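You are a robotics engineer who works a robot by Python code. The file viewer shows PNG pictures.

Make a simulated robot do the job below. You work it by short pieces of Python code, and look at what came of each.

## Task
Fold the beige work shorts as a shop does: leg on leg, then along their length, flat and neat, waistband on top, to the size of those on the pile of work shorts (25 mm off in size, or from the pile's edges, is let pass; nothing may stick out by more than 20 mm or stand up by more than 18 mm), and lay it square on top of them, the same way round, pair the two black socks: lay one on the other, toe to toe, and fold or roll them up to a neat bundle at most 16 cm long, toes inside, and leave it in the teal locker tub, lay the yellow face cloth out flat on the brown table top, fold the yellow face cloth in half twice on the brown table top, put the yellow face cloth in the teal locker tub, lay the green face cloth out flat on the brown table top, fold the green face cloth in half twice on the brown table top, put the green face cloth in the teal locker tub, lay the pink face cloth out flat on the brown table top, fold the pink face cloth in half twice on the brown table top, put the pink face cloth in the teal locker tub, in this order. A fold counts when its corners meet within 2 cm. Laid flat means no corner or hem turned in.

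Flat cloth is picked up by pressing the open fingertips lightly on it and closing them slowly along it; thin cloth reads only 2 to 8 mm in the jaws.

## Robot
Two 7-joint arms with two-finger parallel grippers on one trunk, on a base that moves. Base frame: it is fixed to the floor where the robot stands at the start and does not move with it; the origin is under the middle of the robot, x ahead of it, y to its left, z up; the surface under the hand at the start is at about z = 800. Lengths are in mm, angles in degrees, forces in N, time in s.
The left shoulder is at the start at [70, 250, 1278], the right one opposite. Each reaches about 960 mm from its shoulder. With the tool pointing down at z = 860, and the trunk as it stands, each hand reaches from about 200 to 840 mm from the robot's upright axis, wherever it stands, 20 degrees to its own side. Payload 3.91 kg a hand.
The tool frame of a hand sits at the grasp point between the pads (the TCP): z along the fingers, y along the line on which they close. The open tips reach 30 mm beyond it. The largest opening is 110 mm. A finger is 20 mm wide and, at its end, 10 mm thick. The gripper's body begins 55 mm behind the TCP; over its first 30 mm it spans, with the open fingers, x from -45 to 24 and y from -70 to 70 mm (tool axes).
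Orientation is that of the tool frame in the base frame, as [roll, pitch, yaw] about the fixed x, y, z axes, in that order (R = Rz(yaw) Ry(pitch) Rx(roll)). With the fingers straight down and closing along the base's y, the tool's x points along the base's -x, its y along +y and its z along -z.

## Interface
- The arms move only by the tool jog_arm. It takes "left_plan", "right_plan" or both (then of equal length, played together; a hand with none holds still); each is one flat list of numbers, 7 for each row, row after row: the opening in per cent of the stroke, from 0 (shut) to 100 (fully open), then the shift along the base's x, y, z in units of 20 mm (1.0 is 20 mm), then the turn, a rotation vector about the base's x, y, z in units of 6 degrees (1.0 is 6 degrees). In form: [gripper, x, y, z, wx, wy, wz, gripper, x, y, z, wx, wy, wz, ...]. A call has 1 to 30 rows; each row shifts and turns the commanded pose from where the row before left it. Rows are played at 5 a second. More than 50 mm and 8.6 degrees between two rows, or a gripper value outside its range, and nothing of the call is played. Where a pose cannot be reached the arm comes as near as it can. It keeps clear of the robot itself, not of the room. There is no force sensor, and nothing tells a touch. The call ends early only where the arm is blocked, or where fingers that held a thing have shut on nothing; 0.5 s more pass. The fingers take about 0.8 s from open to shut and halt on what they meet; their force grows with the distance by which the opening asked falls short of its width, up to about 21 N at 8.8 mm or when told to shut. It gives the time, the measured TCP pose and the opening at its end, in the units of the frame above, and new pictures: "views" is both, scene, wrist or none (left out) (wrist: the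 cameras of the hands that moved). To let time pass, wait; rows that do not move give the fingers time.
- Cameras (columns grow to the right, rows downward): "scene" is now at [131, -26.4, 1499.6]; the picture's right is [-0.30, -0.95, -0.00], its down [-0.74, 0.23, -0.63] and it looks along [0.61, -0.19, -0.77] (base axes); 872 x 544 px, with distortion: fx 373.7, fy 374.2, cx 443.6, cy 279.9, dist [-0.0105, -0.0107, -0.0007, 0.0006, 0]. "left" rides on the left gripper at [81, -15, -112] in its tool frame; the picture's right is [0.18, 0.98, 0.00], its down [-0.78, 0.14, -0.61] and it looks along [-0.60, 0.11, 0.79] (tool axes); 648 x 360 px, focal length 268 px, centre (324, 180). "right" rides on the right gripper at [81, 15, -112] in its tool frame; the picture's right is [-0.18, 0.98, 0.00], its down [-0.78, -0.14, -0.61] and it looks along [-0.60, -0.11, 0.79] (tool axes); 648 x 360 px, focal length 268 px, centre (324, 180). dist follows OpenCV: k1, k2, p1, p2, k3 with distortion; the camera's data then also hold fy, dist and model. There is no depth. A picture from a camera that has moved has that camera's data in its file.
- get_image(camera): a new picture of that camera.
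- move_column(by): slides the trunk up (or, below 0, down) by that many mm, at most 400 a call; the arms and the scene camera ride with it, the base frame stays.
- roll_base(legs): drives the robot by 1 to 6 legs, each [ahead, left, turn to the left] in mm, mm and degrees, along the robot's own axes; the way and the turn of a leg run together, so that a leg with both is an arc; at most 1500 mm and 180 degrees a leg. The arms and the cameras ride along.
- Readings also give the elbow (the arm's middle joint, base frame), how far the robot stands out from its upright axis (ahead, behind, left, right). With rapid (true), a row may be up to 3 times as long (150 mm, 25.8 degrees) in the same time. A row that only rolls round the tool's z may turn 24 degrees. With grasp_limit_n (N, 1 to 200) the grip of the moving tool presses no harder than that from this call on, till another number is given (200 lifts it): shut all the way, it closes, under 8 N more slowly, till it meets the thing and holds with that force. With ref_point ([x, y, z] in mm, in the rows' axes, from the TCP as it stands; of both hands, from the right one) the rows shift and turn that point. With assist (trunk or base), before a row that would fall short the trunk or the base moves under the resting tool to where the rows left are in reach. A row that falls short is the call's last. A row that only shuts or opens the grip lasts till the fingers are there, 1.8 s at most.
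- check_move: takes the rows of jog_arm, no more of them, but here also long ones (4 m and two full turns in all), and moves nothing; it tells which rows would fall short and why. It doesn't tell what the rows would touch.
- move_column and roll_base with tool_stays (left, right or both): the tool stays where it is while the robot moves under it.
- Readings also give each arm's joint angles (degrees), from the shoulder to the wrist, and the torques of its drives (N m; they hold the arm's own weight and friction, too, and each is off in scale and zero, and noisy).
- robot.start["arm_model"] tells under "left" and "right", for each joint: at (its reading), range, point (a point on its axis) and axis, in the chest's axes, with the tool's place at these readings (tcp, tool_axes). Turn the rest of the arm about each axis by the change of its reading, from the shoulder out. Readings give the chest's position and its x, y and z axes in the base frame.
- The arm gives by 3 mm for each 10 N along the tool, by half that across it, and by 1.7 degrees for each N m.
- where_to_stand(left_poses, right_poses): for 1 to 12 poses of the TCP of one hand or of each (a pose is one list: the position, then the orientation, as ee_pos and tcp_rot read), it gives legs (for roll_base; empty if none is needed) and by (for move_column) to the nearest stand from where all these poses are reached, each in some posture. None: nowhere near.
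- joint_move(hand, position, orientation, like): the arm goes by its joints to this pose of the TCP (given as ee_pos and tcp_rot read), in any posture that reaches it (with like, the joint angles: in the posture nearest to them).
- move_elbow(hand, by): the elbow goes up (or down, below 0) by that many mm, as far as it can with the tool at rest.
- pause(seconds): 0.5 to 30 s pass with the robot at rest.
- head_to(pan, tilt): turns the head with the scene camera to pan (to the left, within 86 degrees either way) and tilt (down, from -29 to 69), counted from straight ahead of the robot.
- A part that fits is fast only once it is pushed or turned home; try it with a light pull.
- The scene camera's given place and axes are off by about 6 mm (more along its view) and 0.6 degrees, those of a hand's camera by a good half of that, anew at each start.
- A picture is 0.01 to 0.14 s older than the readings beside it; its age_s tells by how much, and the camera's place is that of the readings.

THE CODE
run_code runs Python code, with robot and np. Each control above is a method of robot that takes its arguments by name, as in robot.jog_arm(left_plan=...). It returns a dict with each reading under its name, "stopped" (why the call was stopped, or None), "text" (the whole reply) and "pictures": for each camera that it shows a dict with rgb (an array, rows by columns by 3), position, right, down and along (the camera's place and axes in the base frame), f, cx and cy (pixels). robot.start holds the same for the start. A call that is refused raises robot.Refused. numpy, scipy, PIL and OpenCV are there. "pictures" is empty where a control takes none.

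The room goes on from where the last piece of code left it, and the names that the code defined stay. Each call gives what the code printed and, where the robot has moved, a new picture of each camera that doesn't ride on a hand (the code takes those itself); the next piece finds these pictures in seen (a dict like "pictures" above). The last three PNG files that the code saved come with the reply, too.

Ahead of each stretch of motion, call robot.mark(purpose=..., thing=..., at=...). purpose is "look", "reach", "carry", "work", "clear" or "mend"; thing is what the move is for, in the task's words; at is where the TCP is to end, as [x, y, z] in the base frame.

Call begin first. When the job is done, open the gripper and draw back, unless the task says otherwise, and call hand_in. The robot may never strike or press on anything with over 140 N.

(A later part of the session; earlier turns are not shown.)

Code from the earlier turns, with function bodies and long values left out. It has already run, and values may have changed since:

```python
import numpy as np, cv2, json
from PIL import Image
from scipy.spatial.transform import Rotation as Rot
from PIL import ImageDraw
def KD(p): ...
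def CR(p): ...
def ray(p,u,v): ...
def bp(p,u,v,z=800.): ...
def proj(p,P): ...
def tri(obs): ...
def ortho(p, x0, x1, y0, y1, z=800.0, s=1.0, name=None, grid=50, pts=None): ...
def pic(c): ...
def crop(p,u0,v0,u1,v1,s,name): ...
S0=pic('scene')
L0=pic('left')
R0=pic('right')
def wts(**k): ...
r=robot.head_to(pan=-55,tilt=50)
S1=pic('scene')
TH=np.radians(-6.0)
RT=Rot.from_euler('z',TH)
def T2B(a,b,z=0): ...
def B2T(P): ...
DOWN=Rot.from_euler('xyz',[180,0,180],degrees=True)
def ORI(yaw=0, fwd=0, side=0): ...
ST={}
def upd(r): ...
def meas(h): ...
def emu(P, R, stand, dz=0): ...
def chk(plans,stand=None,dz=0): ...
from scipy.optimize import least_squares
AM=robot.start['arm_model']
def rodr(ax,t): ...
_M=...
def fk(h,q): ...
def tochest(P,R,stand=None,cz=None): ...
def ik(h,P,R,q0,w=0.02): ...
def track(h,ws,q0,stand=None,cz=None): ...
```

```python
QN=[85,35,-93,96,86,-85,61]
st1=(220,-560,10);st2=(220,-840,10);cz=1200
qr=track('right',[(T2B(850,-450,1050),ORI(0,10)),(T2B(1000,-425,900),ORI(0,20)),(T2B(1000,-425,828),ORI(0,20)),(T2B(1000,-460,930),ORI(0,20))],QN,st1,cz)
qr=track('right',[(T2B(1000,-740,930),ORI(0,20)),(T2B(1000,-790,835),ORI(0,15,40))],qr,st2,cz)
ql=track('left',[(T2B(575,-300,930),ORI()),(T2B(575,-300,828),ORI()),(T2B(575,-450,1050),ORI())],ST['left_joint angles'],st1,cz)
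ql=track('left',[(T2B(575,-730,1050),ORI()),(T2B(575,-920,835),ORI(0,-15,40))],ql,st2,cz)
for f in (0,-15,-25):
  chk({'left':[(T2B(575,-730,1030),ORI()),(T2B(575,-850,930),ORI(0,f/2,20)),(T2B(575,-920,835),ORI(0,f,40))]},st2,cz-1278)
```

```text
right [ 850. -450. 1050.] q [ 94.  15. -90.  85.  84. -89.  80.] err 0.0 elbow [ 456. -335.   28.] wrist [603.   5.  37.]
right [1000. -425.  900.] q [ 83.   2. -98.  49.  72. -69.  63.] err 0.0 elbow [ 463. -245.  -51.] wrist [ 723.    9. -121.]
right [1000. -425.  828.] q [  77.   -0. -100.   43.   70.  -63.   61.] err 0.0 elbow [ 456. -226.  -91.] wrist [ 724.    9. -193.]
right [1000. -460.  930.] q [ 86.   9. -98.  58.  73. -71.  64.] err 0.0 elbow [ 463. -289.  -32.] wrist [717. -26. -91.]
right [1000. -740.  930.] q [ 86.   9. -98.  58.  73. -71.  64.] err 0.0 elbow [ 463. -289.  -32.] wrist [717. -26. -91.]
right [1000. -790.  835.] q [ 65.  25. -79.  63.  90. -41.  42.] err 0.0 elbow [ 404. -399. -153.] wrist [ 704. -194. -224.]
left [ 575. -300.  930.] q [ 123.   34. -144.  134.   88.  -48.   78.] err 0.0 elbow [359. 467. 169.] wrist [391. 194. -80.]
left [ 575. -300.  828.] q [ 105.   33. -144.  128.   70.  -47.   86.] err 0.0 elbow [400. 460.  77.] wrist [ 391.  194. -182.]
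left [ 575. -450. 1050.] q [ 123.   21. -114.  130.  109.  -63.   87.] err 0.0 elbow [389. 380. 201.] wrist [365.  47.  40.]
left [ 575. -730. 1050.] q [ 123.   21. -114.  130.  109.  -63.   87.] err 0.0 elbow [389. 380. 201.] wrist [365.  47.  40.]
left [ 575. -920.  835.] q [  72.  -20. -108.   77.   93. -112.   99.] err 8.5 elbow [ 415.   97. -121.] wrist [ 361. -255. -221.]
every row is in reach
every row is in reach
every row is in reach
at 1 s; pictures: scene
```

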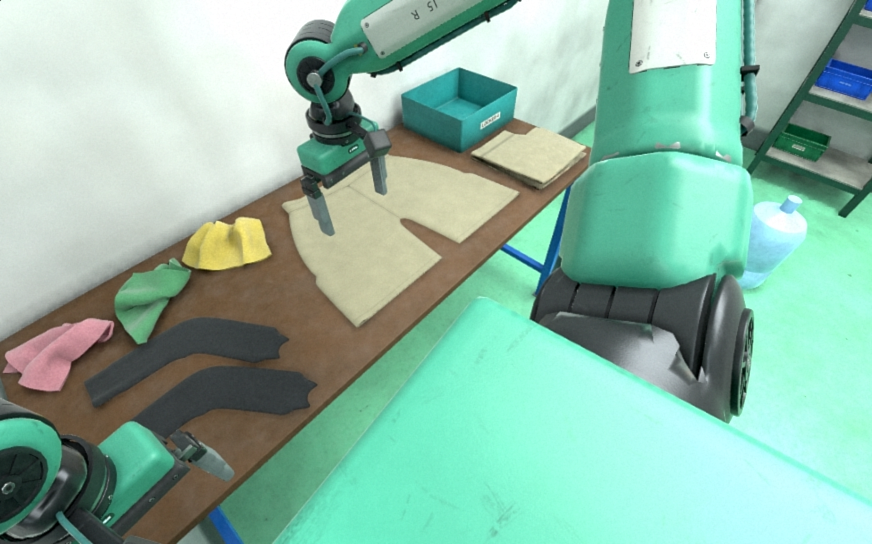

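```python
def leg_to(a,b,hdT):
    x,y,hd=ST['robot x, y, heading'];G=T2B(a,b);dth=hdT-6-hd
    d=Rot.from_euler('z',-hd-dth/2,degrees=True).apply(G-np.array([x,y,0]))
    t=np.radians(dth);k=1 if abs(t)<1e-3 else (t/2)/np.sin(t/2)
    return [float(d[0]*k),float(d[1]*k),float(dth)]
def stand():
    x,y,hd=ST['robot x, y, heading'];q=B2T([x,y,0]);return np.round([q[0],q[1],hd+6],1)
def brief(r=None):
    if r is not None and r.get('stopped'): print('STOPPED',r['stopped'])
    for h in('left','right'):
        p,R=meas(h);print(h,'T',B2T(p).round(1),'dir',RT.inv().apply(R.apply([0,0,1])).round(2),'w',ST[h+'_gripper_width'],'q',np.round(ST[h+'_joint angles']))
    print('t',ST['t'],'stand',stand(),'chest z',ST['chest position'][2])
def mark(purpose,thing,P): robot.mark(purpose=purpose,thing=thing,at=[float(round(x)) for x in P])
mark('reach','beige work shorts',T2B(1000,-425,830))
lg=leg_to(220,-595,10);print(lg)
r=upd(robot.roll_base(legs=[lg]));print(r['text'][:300]);brief(r)
r=upd(robot.move_column(by=-70))
r=upd(robot.head_to(pan=-15,tilt=52));brief(r)
S2=pic('scene');L2=pic('left');R2=pic('right')
Image.fromarray(np.vstack([L2['rgb'],R2['rgb']])).resize((1296,1440),Image.LANCZOS).save('w.png')
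```

```text
[134.63721588427828, -618.9985821961552, 3.8]
t: 5.3
left_ee_pos: [496.3, -561.3, 1105.9]
left_tcp_rot: [-179.6, -0.1, -176.2]
left_gripper_width: 110.0
left_joint angles: [152.0, -4.3, -140.0, 133.7, 145.2, -25.5, 69.9]
left_joint torques: [13.74, 6.0, 2.89, -3.62, 0.31, 0.06, 0.05]
left_elbow: [412.0, -403.0, 1622.9]
right_ee_pos: [667.1, -96
left T [ 552.3 -506.3 1105.9] dir [-0.   -0.01 -1.  ] w 110.0 q [ 152.   -4. -140.  134.  145.  -26.   70.]
right T [ 764.8 -894.4 1140.8] dir [ 0. -0. -1.] w 110.0 q [ -29.  127.   20.  117.  -66.   64. -142.]
t 5.3 stand [ 218.9 -611.     9.8] chest z 1278.1
left T [ 553.  -508.2 1035.7] dir [-0.   -0.01 -1.  ] w 110.0 q [ 152.   -4. -140.  134.  145.  -26.   70.]
right T [ 765.4 -895.7 1070.4] dir [ 0. -0. -1.] w 110.0 q [ -29.  127.   20.  117.  -66.   64. -142.]
t 8.2 stand [ 218.9 -610.9    9.8] chest z 1207.6
at 8 s; pictures: scene, w.png
```

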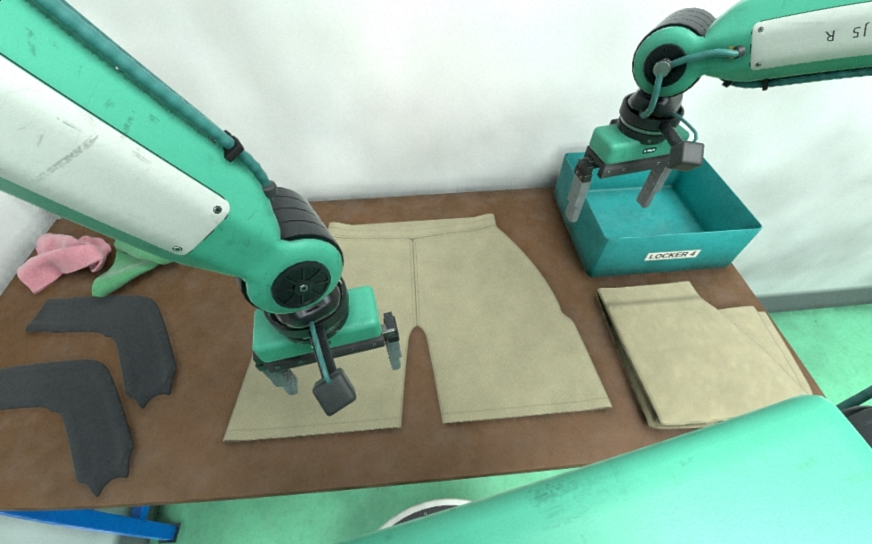

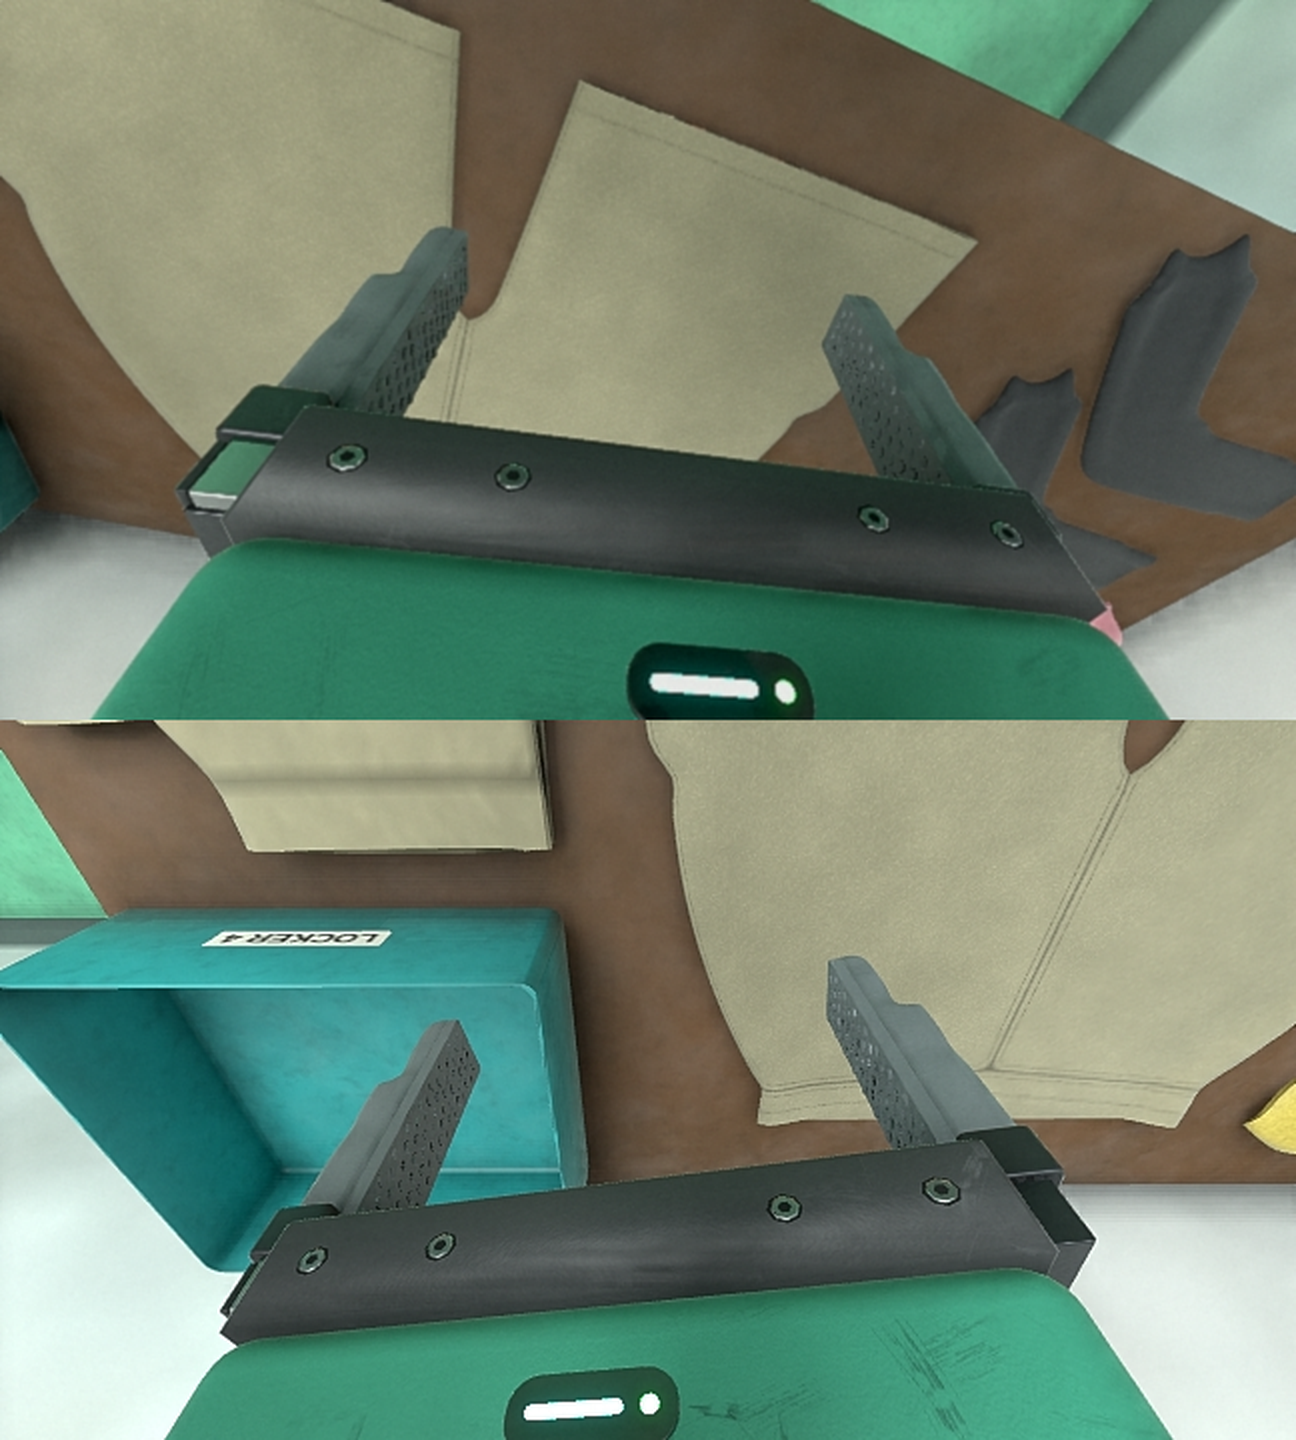

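```python
for p,c in ((S0,'scene'),(S1,'scene'),(S2,'scene'),(L0,'left'),(L2,'left'),(R0,'right'),(R2,'right')): p['cam']=c
CAL={c:np.zeros(6) for c in('scene','left','right')}
def cal(p,c=None):
    c=CAL[p['cam']] if c is None else c
    raw=p.get('raw',p);R=CR(raw);q=dict(raw);q['raw']=raw
    R2_=Rot.from_rotvec(np.radians(c[:3])).as_matrix()@R
    q['right'],q['down'],q['along']=R2_;q['position']=np.array(raw['position'])+R.T@c[3:]
    return q
F={'hLo':[(S0,523,320.5),(S1,358,327),(S2,223,441),(L0,84,117),(L2,489,120.5),(R0,355.5,57.5)],
'hLi':[(S0,638.5,301),(S1,442,257.5),(S2,402,428),(L2,290,40),(R0,180.5,69)],
'hRi':[(S0,666.5,296.5),(S1,460,243),(S2,442.5,423),(L2,229.5,15.5),(R0,139.5,72)],
'hRo':[(S0,770,277.5),(S1,520,192),(S2,611.5,406.5)],
'crotch':[(S0,615,242),(S1,401,219),(S2,418,326),(L2,235,159),(R2,565,26.5),(R0,201,165)],
's1':[(S0,450,363.5),(S1,309,406),(S2,97,496),(L0,197,107),(L2,624,117.5)],
's2':[(S0,465.5,349.5),(S1,318,385),(S2,128,475),(L0,173.5,116),(L2,589,124.5),(R0,451.5,18.5)],
'wR':[(S2,493.5,213.5),(R2,379.5,202.5)],
'wL':[(S0,510,181),(S1,283,205),(R2,588,203.5),(L0,71,272)],
'wC':[(S2,413,239),(R2,496,174.5),(S1,349,186)],
'tabFL':[(S0,274,195),(S2,61,218),(R0,564,260)]}
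def BA(F):
    names=list(F);X0=np.array([tri(F[n])[0] for n in names]);cams=['scene','left','right']
    sg={'scene':[.4]*3+[4,4,6],'left':[.25]*3+[3]*3,'right':[.25]*3+[3]*3}
    def f(x):
        res=[];C={c:x[6*i:6*i+6] for i,c in enumerate(cams)}
        for c in cams: res+=list(C[c]/sg[c])
        for j,n in enumerate(names):
            for p,u,v in F[n]: res+=list((proj(cal(p,C[p['cam']]),x[18+3*j:21+3*j])[0]-[u-.5,v-.5])/1.0)
        return np.array(res)
    s=least_squares(f,np.r_[np.zeros(18),X0.ravel()],loss='soft_l1')
    for i,c in enumerate(cams): CAL[c]=s.x[6*i:6*i+6];print(c,CAL[c].round(2))
    k=18
    for j,n in enumerate(names):
        m=2*len(F[n]);print(n,B2T(s.x[18+3*j:21+3*j]).round(1),s.fun[k:k+m].round(1));k+=m
BA(F)
```

```text
scene [-0.    0.19 -0.13  2.13 -2.5   3.22]
left [-0.17 -0.25 -0.2  -0.6  -1.09  0.19]
right [-0.14  0.02 -0.23  4.49 -3.4  -6.15]
hLo [ 546.6 -271.7  807.4] [-0.1  0.1 -0.8 -0.3  0.4 -0.5 -0.2 -0.2 -0.  -0.1  0.5 -0.5]
hLi [ 545.2 -553.7  801.9] [ 0.8  0.5  0.6  0.3 -0.9 -1.2 -0.3 -0.2  0.4  0. ]
hRi [ 544.2 -621.7  804.3] [-0.  -0.1 -0.2  0.1  0.3  0.1  0.2  0.1 -0.2  0. ]
hRo [ 543.7 -903.7  806.6] [ 0.2 -0.5 -0.2  0.7  0.   0.1]
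crotch [ 733.8 -589.8  800.7] [-0.7  0.8 -0.2  0.1 -0.3 -0.4 -0.8  0.  -0.  -0.5  0.1  0.4]
s1 [480.4 -95.4 802.1] [ 0.7 -0.1  0.5  0.6  0.6 -0.6  0.5  0.4  0.6  0. ]
s2 [ 505.5 -132.9  802.8] [ 0.2 -0.2 -0.6 -0.7 -0.2  0.9  0.1 -0.6 -0.5  0.4  0.2 -0.2]
wR [1026.  -788.4  807.4] [0.1 0.3 0.  0.2]
wL [1024.4 -400.4  815.3] [ 1.8  0.5 -0.2 -0.6  0.1  0.2  0.6 -0.1]
wC [ 962.2 -590.4  804.7] [ 0.1  0.1 -0.  -0.1 -0.4 -0.3]
tabFL [1141.9  314.5  788.7] [-0.3  0.3 -0.8  0.3 -3.3  0.6]
at 8 s; pictures: none, as the robot has not moved
```

```python
def pic(c):
    p=robot.get_image(camera=c)['pictures'][c];p['cam']=c;return cal(p)
def ortho(p,a0,a1,b0,b1,z=801.,s=1.0,name=None,grid=50,pts=None,poly=None,gain=1.0):
    H=int((a1-a0)*s);W=int((b1-b0)*s)
    X=a1-(np.arange(H)+.5)/s;Y=b1-(np.arange(W)+.5)/s
    XX,YY=np.meshgrid(X,Y,indexing='ij')
    uv=proj(p,RT.apply(np.stack([XX.ravel(),YY.ravel(),np.full(XX.size,z)],1)))
    uv=np.nan_to_num(uv,nan=-100).astype(np.float32).reshape(H,W,2)
    im=cv2.remap(p['rgb'],uv[...,0],uv[...,1],cv2.INTER_CUBIC)
    if gain!=1: im=np.clip(im*gain,0,255).astype(np.uint8)
    I=Image.fromarray(im);d=ImageDraw.Draw(I,'RGBA')
    if grid:
        for x in np.arange(np.ceil(a0/grid)*grid,a1,grid):
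            d.line([(0,(a1-x)*s),(W,(a1-x)*s)],fill=(0,0,255,50));d.text((2,(a1-x)*s),str(int(x)),fill=(255,255,255,255),font_size=14,stroke_width=1,stroke_fill=(0,0,0))
        for y in np.arange(np.ceil(b0/grid)*grid,b1,grid):
            d.line([((b1-y)*s,0),((b1-y)*s,H)],fill=(0,0,255,50));d.text(((b1-y)*s+2,2),str(int(y)),fill=(255,255,255,255),font_size=14,stroke_width=1,stroke_fill=(0,0,0))
    if pts is not None:
        for q in pts:
            a,b=(b1-q[1])*s,(a1-q[0])*s
            d.ellipse([a-3,b-3,a+3,b+3],outline=(255,0,0,255))
    if poly is not None:
        d.line([((b1-q[1])*s,(a1-q[0])*s) for q in list(poly)+[poly[0]]],fill=(255,0,0,255))
    if name: I.save(name)
    return I
def side(ims,name):
    W=sum(i.width for i in ims);H=max(i.height for i in ims);I=Image.new('RGB',(W,H));x=0
    for i in ims: I.paste(i,(x,0));x+=i.width
    I.save(name)
def big(p,s=2): return Image.fromarray(p['rgb']).resize((int(p['rgb'].shape[1]*s),int(p['rgb'].shape[0]*s)),Image.LANCZOS)
def stack(ims,name):
    W=max(i.width for i in ims);H=sum(i.height for i in ims);I=Image.new('RGB',(W,H));y=0
    for i in ims: I.paste(i,(0,y));y+=i.height
    I.save(name)
def bpT(p,u,v,z=801.): return B2T(bp(p,u-.5,v-.5,z)).round(1)
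def triT(obs):
    X,e=tri([(p,u-.5,v-.5) for p,u,v in obs]);return B2T(X).round(1),np.round(e,1)
S0,S1,S2,L0,L2,R0,R2=[cal(p) for p in (S0,S1,S2,L0,L2,R0,R2)]
ortho(S2,440,1140,-1330,-230,z=803,s=1.6,name='o1.png')
ortho(R2,700,1140,-1330,-330,z=803,s=1.6,name='o2.png')
crop(S2,570,260,850,450,6,'c.png')
print(triT([(S2,597.5,289),(R2,275.5,64.5),(S1,471.5,154.5),(S0,729,208.5)]))
print(triT([(S2,689,281.5),(R2,123.5,65.5),(S1,506,130.5),(S0,787,200)]))
print(triT([(S2,662,425),(S1,543,183.5),(S0,809,280)]))
print('tub',triT([(S2,607,238),(R2,264,134),(S1,461.5,120.5),(S0,739,169)]),triT([(S2,762,227),(S1,517.5,87.5),(S0,832,158)]),triT([(S2,565,153),(S1,401.5,94.5),(S0,680,119)]))
```

```text
(array([ 771.6, -953.7,  821.4]), array([0.5, 0.9, 2.6, 3.1]))
(array([  769.6, -1145.6,   825.5]), array([1.3, 1.5, 2.5, 2.7]))
(array([ 502.3, -960.9,  828.7]), array([1.5, 1.1, 1.1]))
tub (array([ 820.1, -958. ,  917.9]), array([0.2, 1.4, 0.6, 2. ])) (array([  820.7, -1272.5,   917.7]), array([0.2, 1.1, 0.9])) (array([1087.9, -955. ,  922.7]), array([0.9, 1.9, 1.4]))
at 8 s; pictures: o1.png, o2.png, c.png
```

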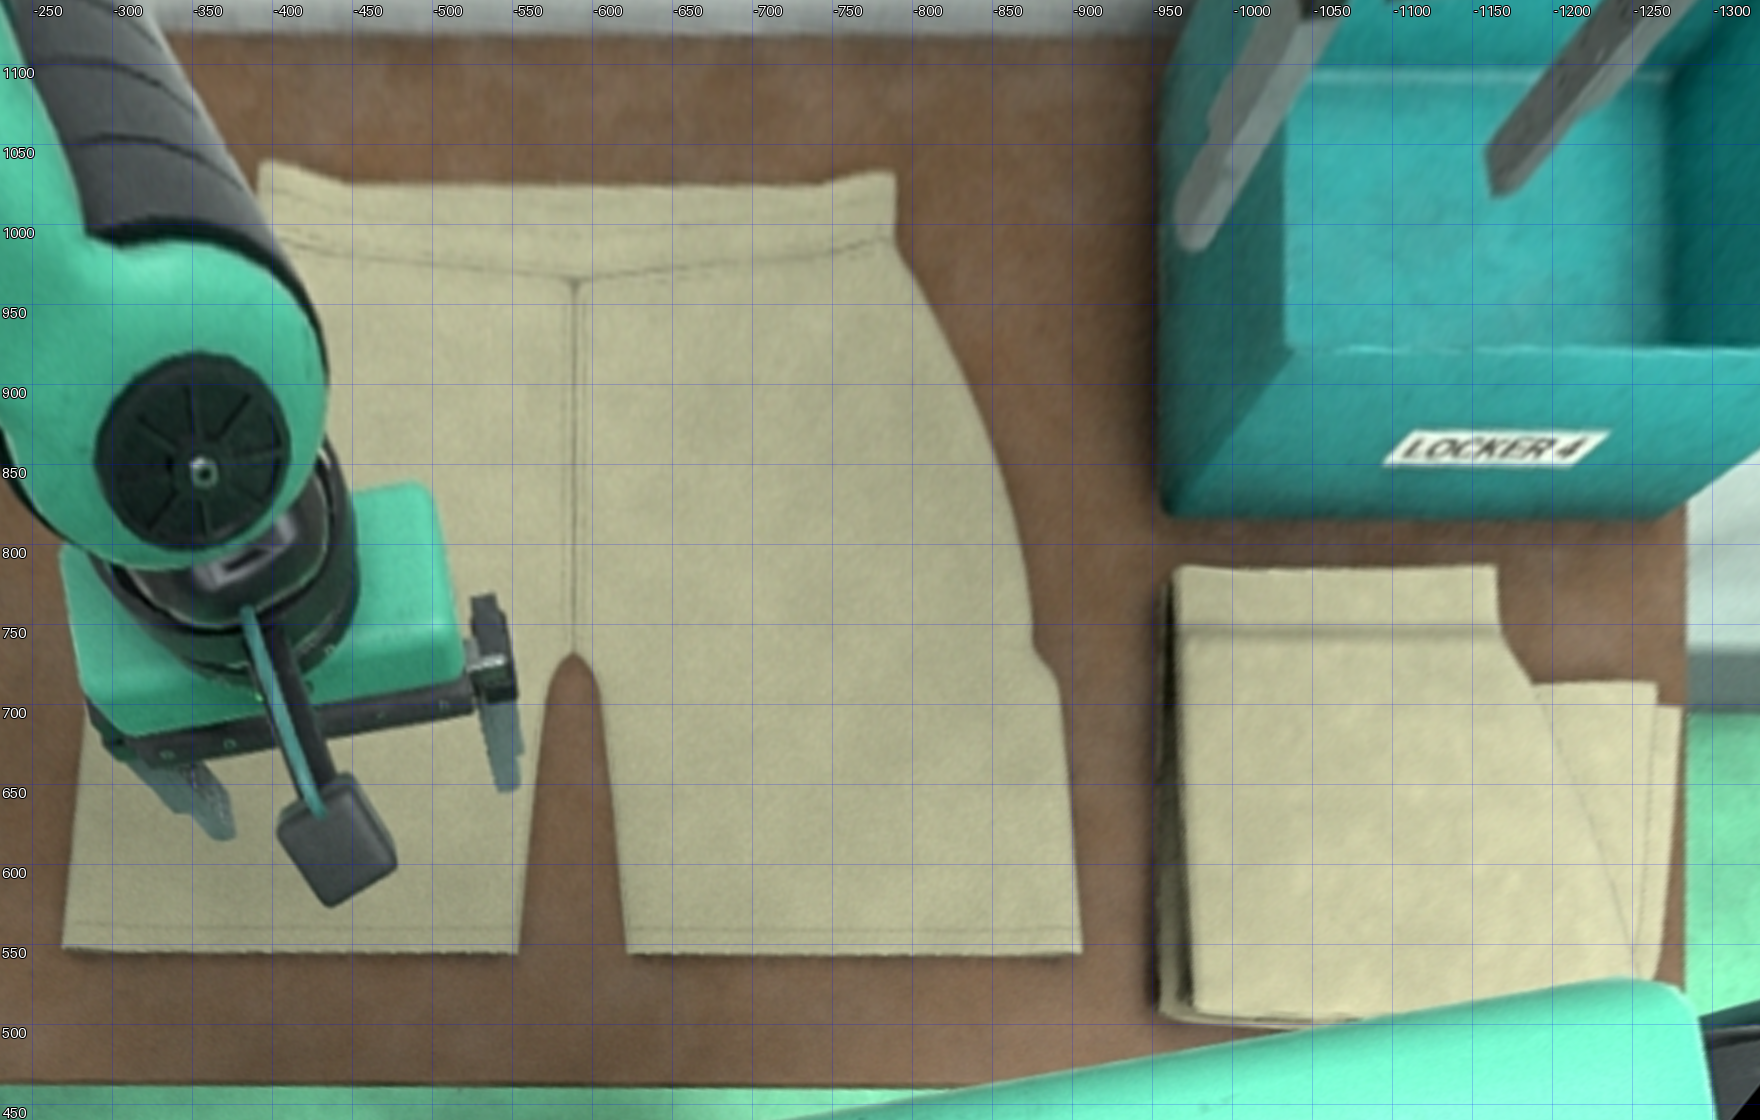

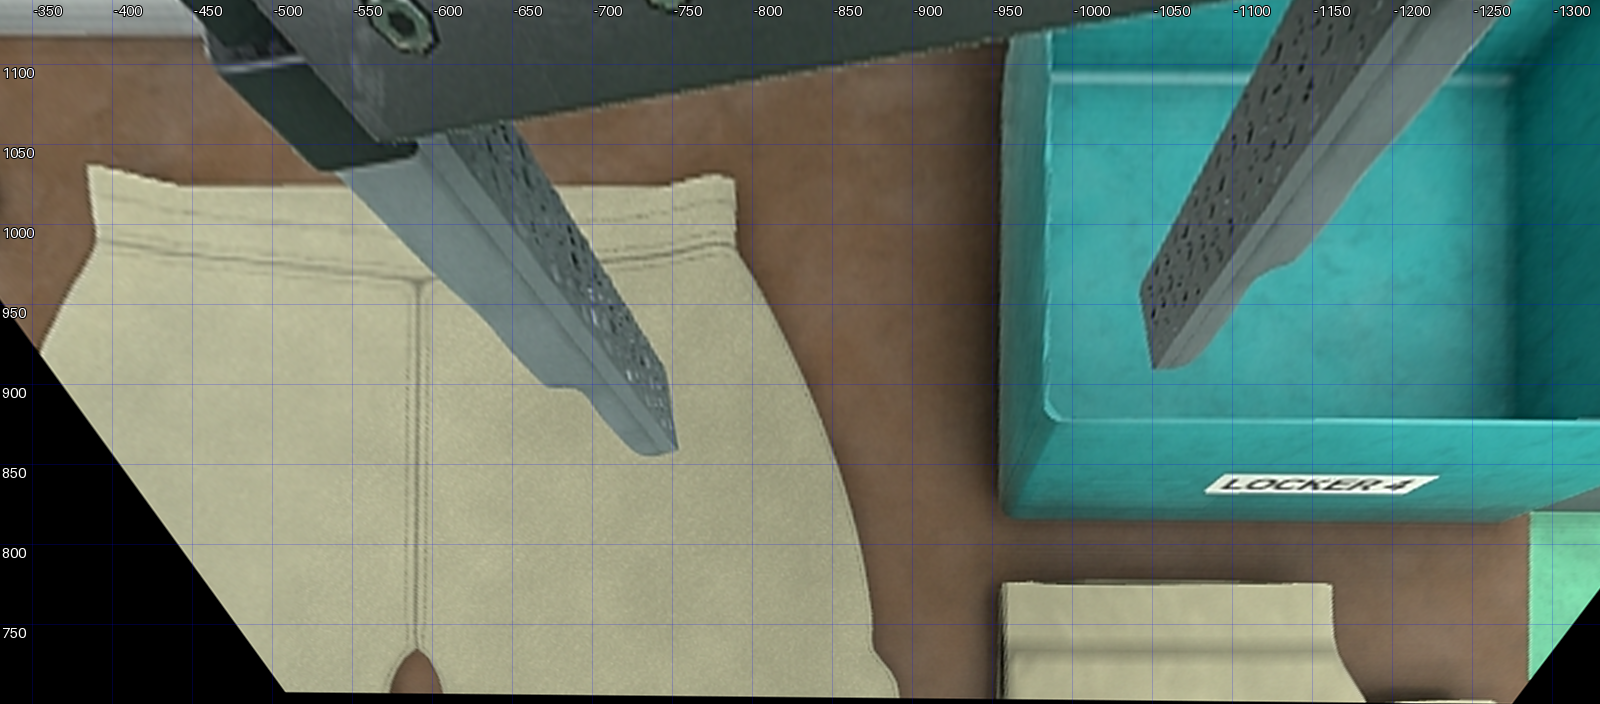

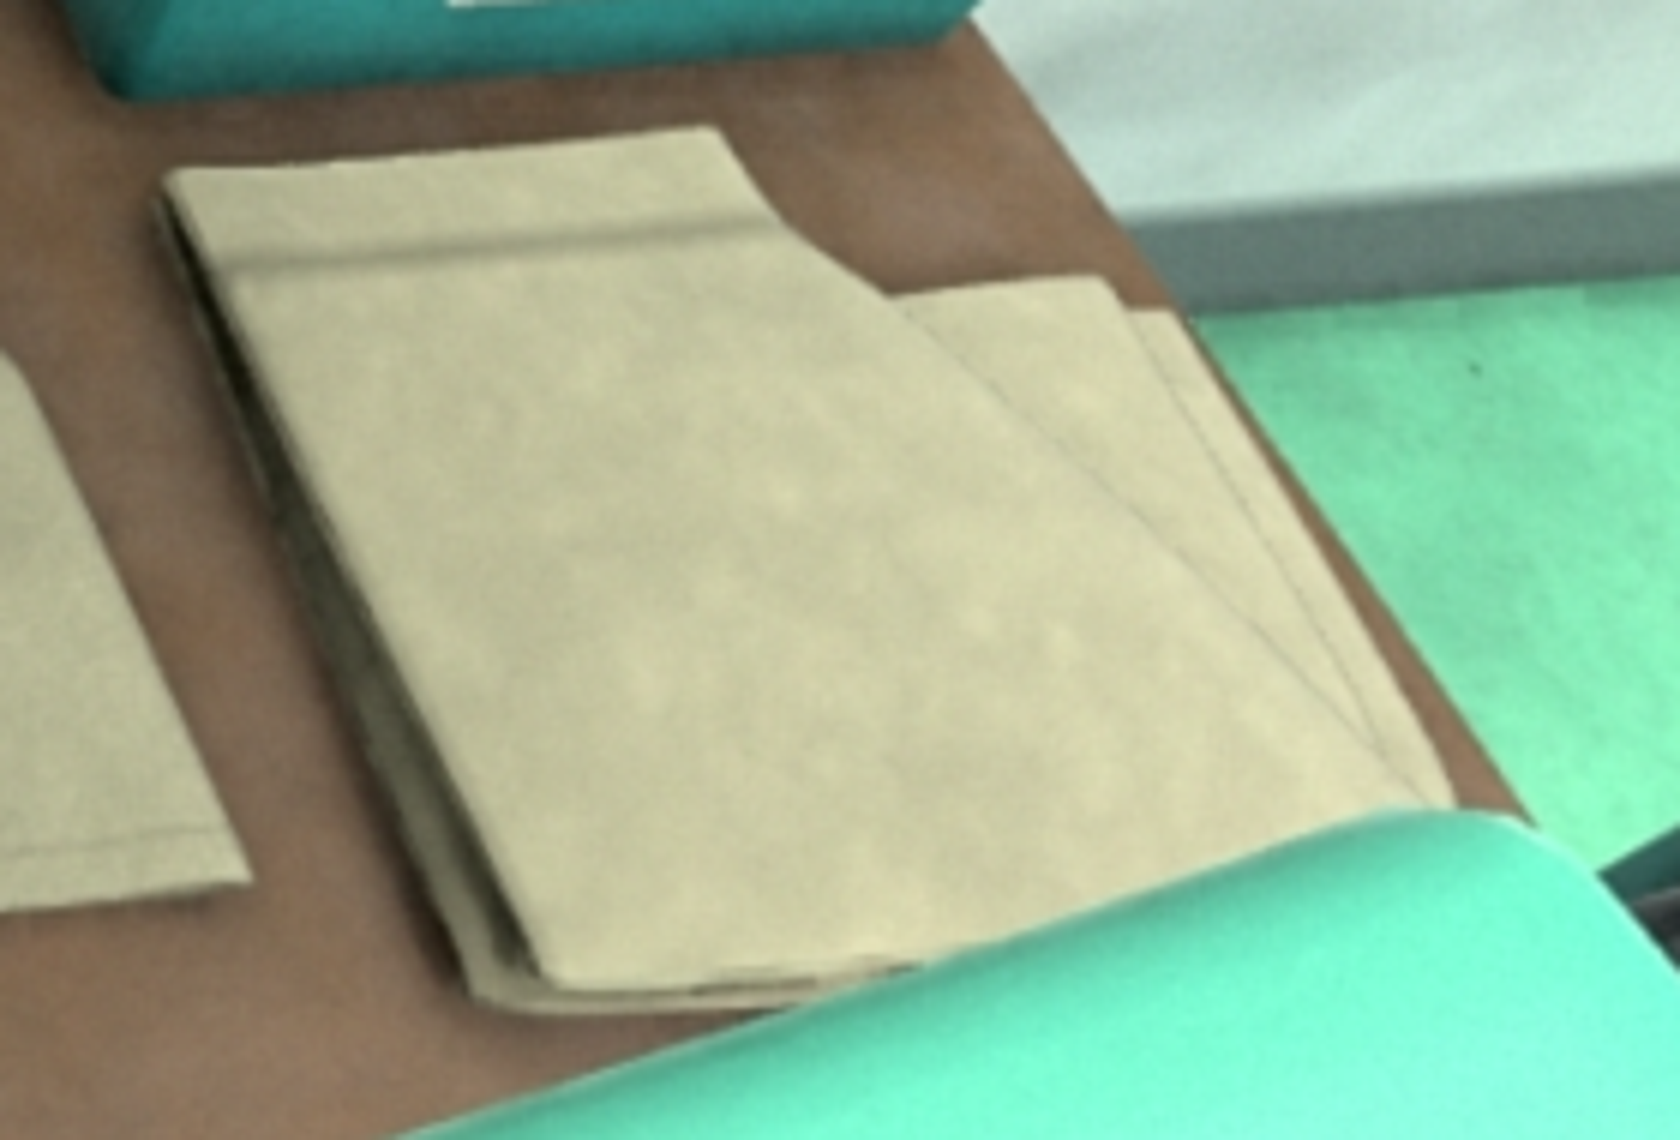

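```python
from scipy.interpolate import PchipInterpolator,CubicHermiteSpline
CMD={};GR={'left':110.,'right':110.}
def sync(*hs):
    for h in hs or ('left','right'): CMD[h]=meas(h)
sync()
def plan(W,v=36,w=6.0,gv=28,ease=True):
    hs=list(W);n=len(W[hs[0]]);K={}
    for h in hs:
        p0,R0_=CMD[h];rows=[np.r_[p0,0,0,0,GR[h]]];Rp=R0_
        for P,R,g in W[h]:
            R=Rp if R is None else R;Rp=R
            rows.append(np.r_[rows[-1][:3] if P is None else T2B(*P),np.degrees((R*R0_.inv()).as_rotvec()),rows[-1][6] if g is None else g])
        K[h]=np.array(rows)
    vs=np.broadcast_to(v,(n,))
    d=np.array([max(max(np.linalg.norm(K[h][i+1,:3]-K[h][i,:3])/vs[i],np.linalg.norm(K[h][i+1,3:6]-K[h][i,3:6])/w,abs(K[h][i+1,6]-K[h][i,6])/gv,.6) for h in hs) for i in range(n)])
    N=max(1,int(np.ceil(d.sum())))
    while True:
        t=np.r_[0,np.cumsum(d)]/d.sum();out={};ok=True
        for h in hs:
            dv=PchipInterpolator(t,K[h]).derivative()(t)
            if ease: dv[0]*=.5;dv[-1]*=.15
            X=CubicHermiteSpline(t,K[h],dv)(np.arange(N+1)/N)
            Rs=Rot.from_rotvec(np.radians(X[:,3:6]))*CMD[h][1]
            dp=np.diff(X[:,:3],axis=0);dr=np.degrees((Rs[1:]*Rs[:-1].inv()).as_rotvec())
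            if np.linalg.norm(dp,axis=1).max()>49 or np.linalg.norm(dr,axis=1).max()>8.4: ok=False
            out[h]=(np.c_[np.clip(X[1:,6]/1.1,0,100),dp/20,dr/6],(X[-1,:3],Rs[-1]),X[-1,6])
        if ok: return out,N
        N+=1
def go(L=None,R=None,check=True,dry=False,v=36,w=6.0,gv=28,ease=True,quiet=False,**kw):
    W={h:x for h,x in(('left',L),('right',R)) if x is not None}
    out,N=plan(W,v,w,gv,ease)
    if check or dry:
        t=robot.check_move(**{h+'_plan':[float(x) for x in out[h][0][:30].ravel()] for h in out})['text']
        if dry or 'every row is in reach' not in t:
            print(N,'rows; CHECK:',t)
            if dry: return
            raise RuntimeError('not moved')
    for i in range(0,N,30):
        r=upd(robot.jog_arm(**{h+'_plan':[float(x) for x in out[h][0][i:i+30].ravel()] for h in out},**kw))
        if r['stopped']: break
    for h in out: CMD[h]=out[h][1];GR[h]=float(np.clip(out[h][2],0,110))
    if r['stopped']:
        print('STOPPED:',r['stopped']);sync(*out);brief();raise RuntimeError('stopped')
    if not quiet:
        for h in out:
            p,Rm=meas(h);print(h,N,'rows T',B2T(p).round(1),'lag',B2T(p-CMD[h][0]).round(1),'rot',round(np.degrees((Rm*CMD[h][1].inv()).magnitude()),1),'w',ST[h+'_gripper_width'],'q',np.round(ST[h+'_joint angles']).astype(int))
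    return r
def eul(R): return [float(x) for x in R.as_euler('xyz',degrees=True)]
mark('reach','beige work shorts, hem corner of the left leg',T2B(572,-294,870))
go(L=[((572,-294,870),ORI(0,0,0),52)])
mark('reach','beige work shorts, waistband corner',T2B(880,-470,1000))
try:
    r=upd(robot.joint_move(hand='right',position=[float(x) for x in T2B(880,-470,1000)],orientation=eul(ORI(0,15)),like=[105,15,-110,85,95,-80,75]));print(r['stopped']);brief();sync('right')
except robot.Refused as e: print('refused',e)
```

```text
left 8 rows T [ 571.4 -292.3  870. ] lag [-0.6  1.7  0. ] rot 0.4 w 51.9 q [ 110   48 -143  131   75  -52   72]
None
left T [ 571.7 -291.4  869.6] dir [-0.   -0.01 -1.  ] w 51.9 q [ 110.   48. -143.  131.   74.  -52.   72.]
right T [ 879.5 -469.7  999.5] dir [ 0.26  0.   -0.97] w 110.0 q [  99.    9. -107.   80.   86.  -74.   81.]
t 16.5 stand [ 218.9 -610.9    9.8] chest z 1207.6
at 17 s; pictures: scene
```

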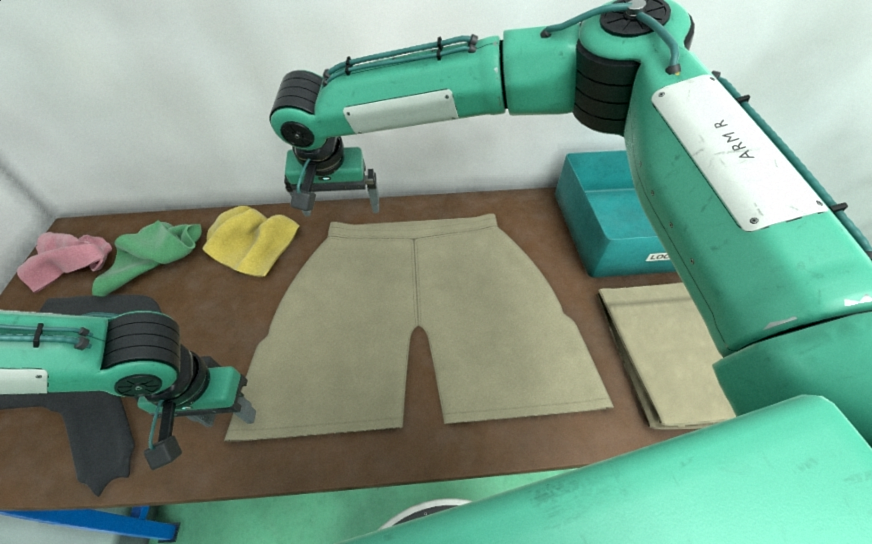

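```python
mark('reach','beige work shorts, waistband corner',T2B(1000,-412,860))
go(R=[((985,-420,910),ORI(0,20),65),((1000,-412,860),ORI(0,20),52)])
def tips(h,w=None):
    p,R=meas(h);w=ST[h+'_gripper_width'] if w is None else w
    return [p+R.apply([sx*10,sy*w/2,30]) for sy in(-1,1) for sx in(-1,1)]
def wv(h,p=None,s=2,gain=1.0,drop=None):
    p=p or pic(h);I=big(p,s);d=ImageDraw.Draw(I)
    if drop:
        for q in tips(h):
            for Q,c in((q,(255,0,0)),(np.r_[q[:2],drop],(0,0,255))):
                u,v=(proj(p,Q)[0]+.5)*s;d.ellipse([u-3,v-3,u+3,v+3],outline=c)
    return I
L3=pic('left');R3=pic('right');S3=pic('scene')
stack([wv('left',L3,drop=801),wv('right',R3,drop=801)],'w.png')
side([ortho(L3,500,700,-400,-200,z=803,s=3,grid=20),ortho(R3,900,1100,-520,-320,z=803,s=3,grid=20)],'o1.png')
```

```text
right 6 rows T [1001.4 -412.3  860.2] lag [ 1.4 -0.3  0.2] rot 0.3 w 51.5 q [  80  -12 -108   28   82  -62   56]
at 18 s; pictures: scene, w.png, o1.png
```

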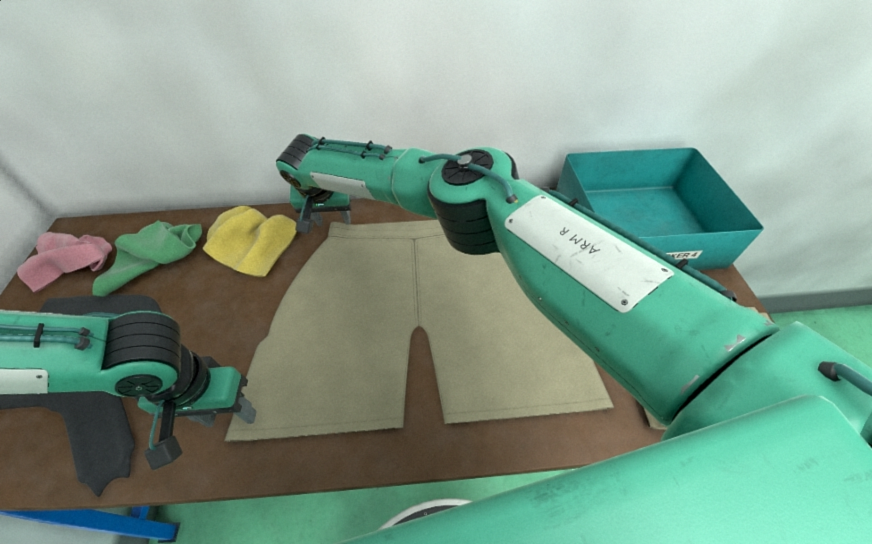

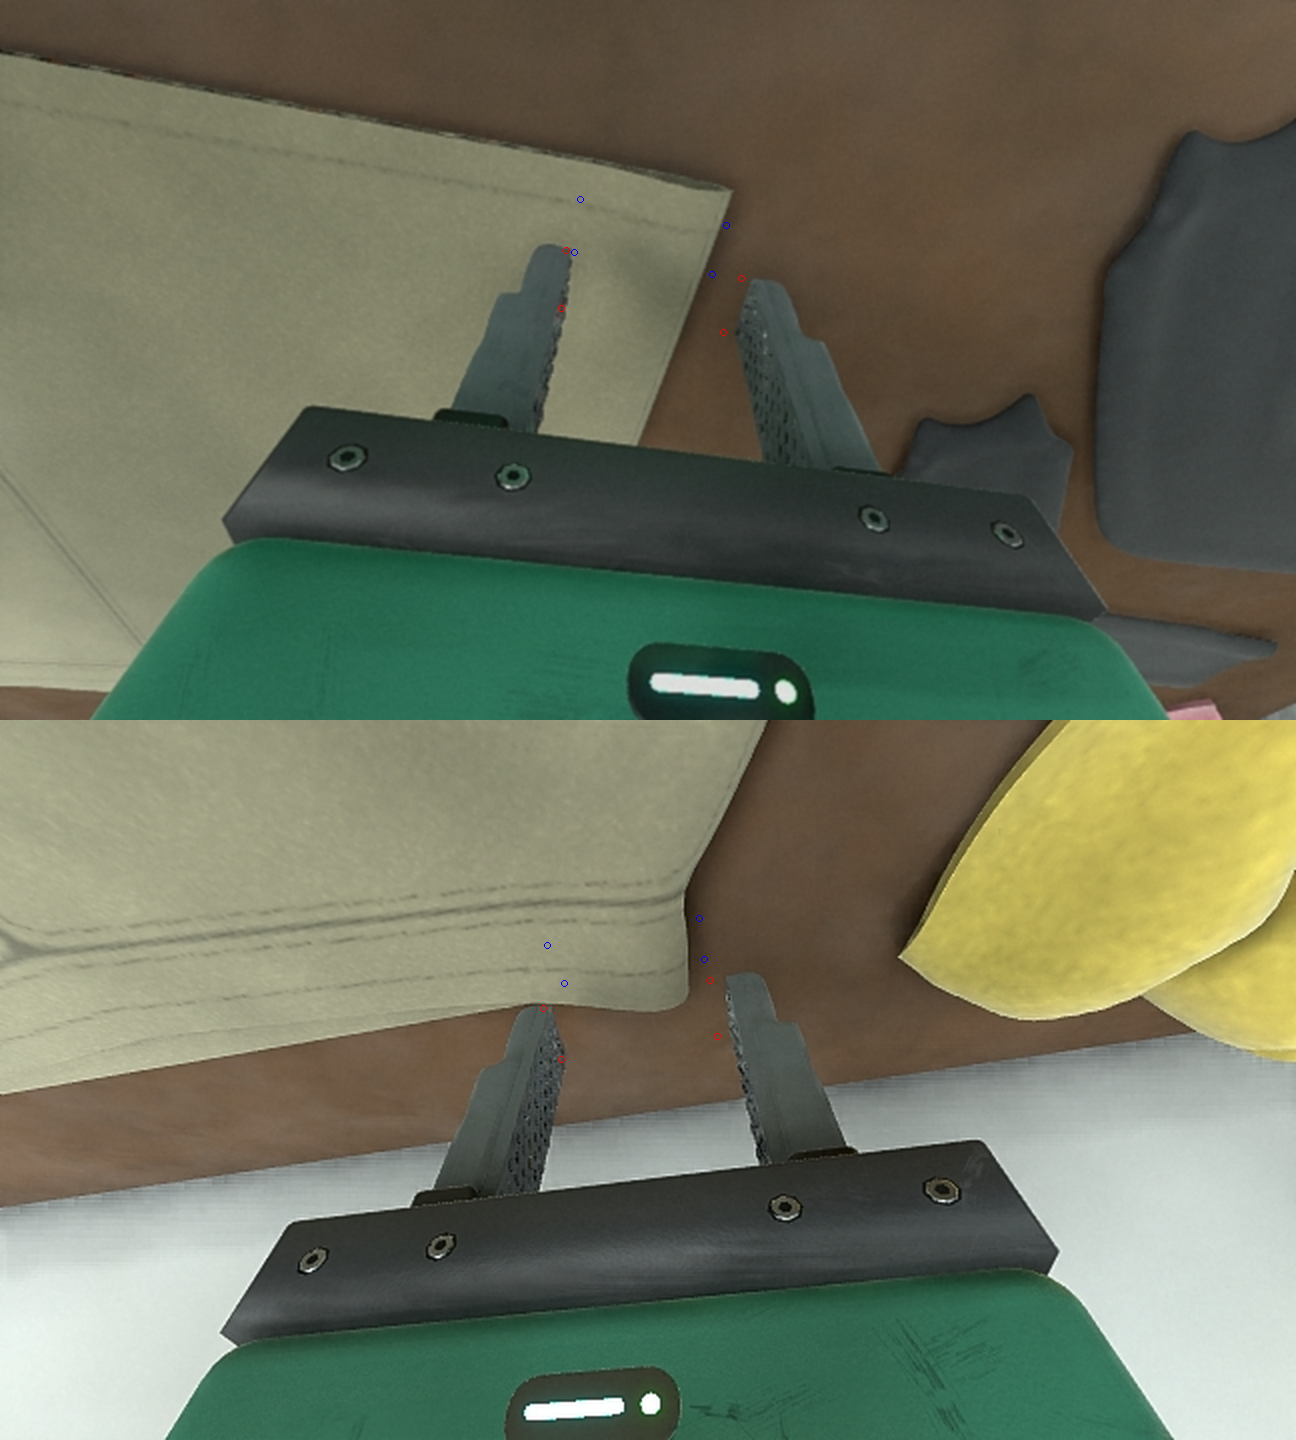

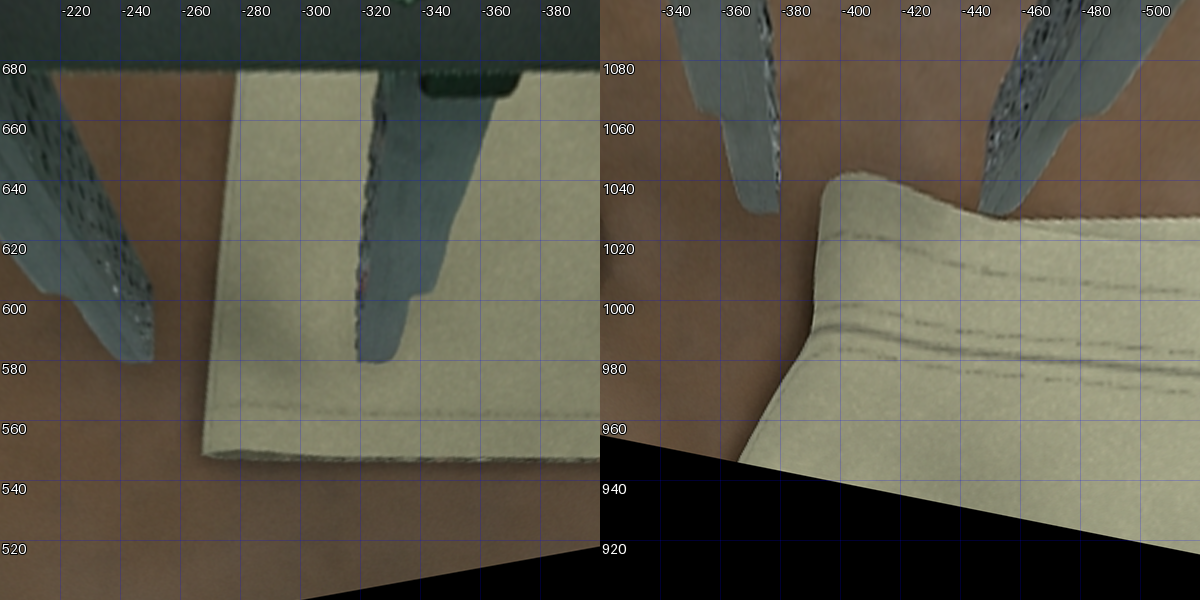

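```python
def tipcal(h,obs):
    # refine camera translation so that the pad tips project where seen
    def f(x):
        c=CAL[h].copy();c[3:]=x[:3];res=list(x[:3]/4)+[x[3]/1.,x[4]/1.]
        for p,pose,w,sy,u,v in obs:
            res+=list(proj(cal(p,c),pose[0]+pose[1].apply([10+x[3],sy*w/2,29+x[4]]))[0]-[u-.5,v-.5])
        return np.array(res)
    s=least_squares(f,np.zeros(5));CAL[h][3:]=s.x[:3];print(h,s.x.round(1),s.fun[5:].round(1))
def P0(h): return np.array(robot.start[h+'_ee_pos']),Rot.from_euler('xyz',robot.start[h+'_tcp_rot'],degrees=True)
tipcal('left',[(L3,meas('left'),51.9,-1,286.5,125.5),(L3,meas('left'),51.9,1,375.5,140.5),(L0,P0('left'),110,-1,233.5,116.5),(L0,P0('left'),110,1,423.5,148)])
tipcal('right',[(R3,meas('right'),51.5,-1,275.5,143.5),(R3,meas('right'),51.5,1,363.5,128),(R0,P0('right'),110,-1,229.5,150.5),(R0,P0('right'),110,1,414.5,120.5)])
L3,R3=cal(L3),cal(R3)
print('hem corner',bpT(L3,366.5,95,806),'waist edge',bpT(R3,342,85,806),bpT(R3,344,135,812))
mark('reach','beige work shorts',T2B(570,-294,830))
go(L=[((570,-295,838),None,None)],R=[((998,-414,840),ORI(0,22),None)],v=12)
print(ST['left_joint torques'],ST['right_joint torques'])
for dz in (-4,-8):
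    go(L=[((570,-295,838+dz),None,None)],R=[((998,-414,840+dz),None,None)])
    print(ST['left_joint torques'],ST['right_joint torques'])
```

```text
left [-3.2 -1.5  3.2  0.1 -0.2] [ 0.4 -0.   0.7 -0.6 -0.4  0.8 -0.8 -0.2]
right [ 0.9 -3.1 -0.7 -0.2 -0.1] [ 0.5 -0.1 -0.9  1.1 -0.1 -0.1  0.5 -1. ]
hem corner [ 548.2 -270.9  806. ] waist edge [ 987.9 -394.6  806. ] [1024. -398.  812.]
left 3 rows T [ 569.1 -293.4  838.9] lag [-0.9  1.6  0.9] rot 0.4 w 51.9 q [ 101   50 -137  129   69  -56   73]
right 3 rows T [ 998.9 -414.5  840.9] lag [ 0.9 -0.5  0.9] rot 0.2 w 51.5 q [  79  -11 -109   31   80  -60   60]
[18.17, -0.3, 7.24, 2.66, 0.25, 0.09, -0.01] [28.18, -3.68, 4.46, -1.26, -0.37, 0.14, -0.12]
left 1 rows T [ 568.8 -293.4  834.9] lag [-1.2  1.6  0.9] rot 0.4 w 51.9 q [  99   51 -135  129   68  -57   72]
right 1 rows T [ 998.  -414.   836.8] lag [ 0.  -0.   0.8] rot 0.2 w 51.5 q [  79  -11 -110   30   80  -60   60]
[18.41, -1.01, 6.97, 3.28, 0.11, 0.14, 0.07] [27.22, -4.33, 4.31, -1.49, -0.3, 0.13, -0.13]
left 1 rows T [ 568.4 -294.1  832.2] lag [-1.6  0.9  2.2] rot 0.4 w 51.9 q [  97   52 -133  128   68  -58   72]
right 1 rows T [ 998.2 -414.1  834.4] lag [ 0.2 -0.1  2.4] rot 0.3 w 51.5 q [  79  -12 -110   29   80  -59   59]
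[16.77, -0.46, 6.49, 2.9, 0.39, 0.14, 0.01] [25.71, -3.97, 3.51, -1.52, -0.06, -0.01, -0.02]
at 21 s; pictures: scene
```

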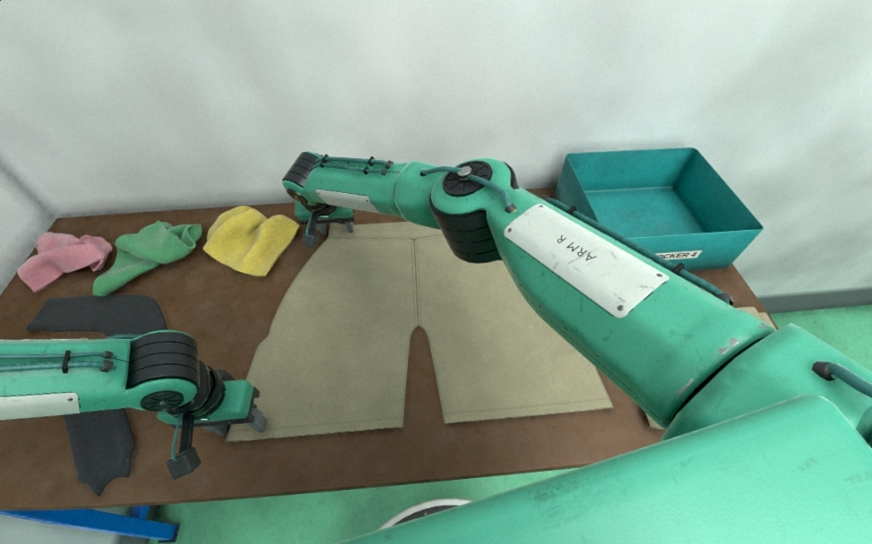

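```python
mark('work','pinch the beige work shorts at hem and waistband',T2B(570,-315,829))
go(L=[((570,-295,828.5),None,None)],R=[((998,-414,830.5),None,None)])
a1=[big(pic('left'),1.4),big(pic('right'),1.4)]
go(L=[((570,-310,828.5),None,14)],R=[((998,-429,830.5),None,14)],gv=6,ease=False)
go(L=[(None,None,0)],R=[(None,None,0)])
a2=[big(pic('left'),1.4),big(pic('right'),1.4)]
side(a1,'a.png');side(a2,'b.png');stack([Image.open('a.png'),Image.open('b.png')],'w.png')
import os;os.remove('a.png');os.remove('b.png')
```

```text
left 1 rows T [ 568.3 -293.9  832. ] lag [-1.7  1.1  3.5] rot 0.5 w 51.9 q [  95   53 -131  128   67  -59   71]
right 1 rows T [ 997.8 -414.3  834.2] lag [-0.2 -0.3  3.7] rot 0.3 w 51.5 q [  78  -12 -110   29   80  -59   59]
left 7 rows T [ 568.5 -307.9  832.5] lag [-1.5  2.1  4. ] rot 0.5 w 14.4 q [  90   52 -125  129   66  -63   72]
right 7 rows T [ 997.3 -428.1  834.1] lag [-0.7  0.9  3.6] rot 0.3 w 14.4 q [  80   -9 -111   35   80  -58   62]
left 1 rows T [ 568.9 -308.8  832.6] lag [-1.1  1.2  4.1] rot 0.5 w 3.9 q [  90   52 -125  129   66  -63   72]
right 1 rows T [ 997.9 -428.5  833.8] lag [-0.1  0.5  3.3] rot 0.3 w 7.4 q [  80   -9 -111   35   80  -58   62]
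at 29 s; pictures: scene, w.png
```

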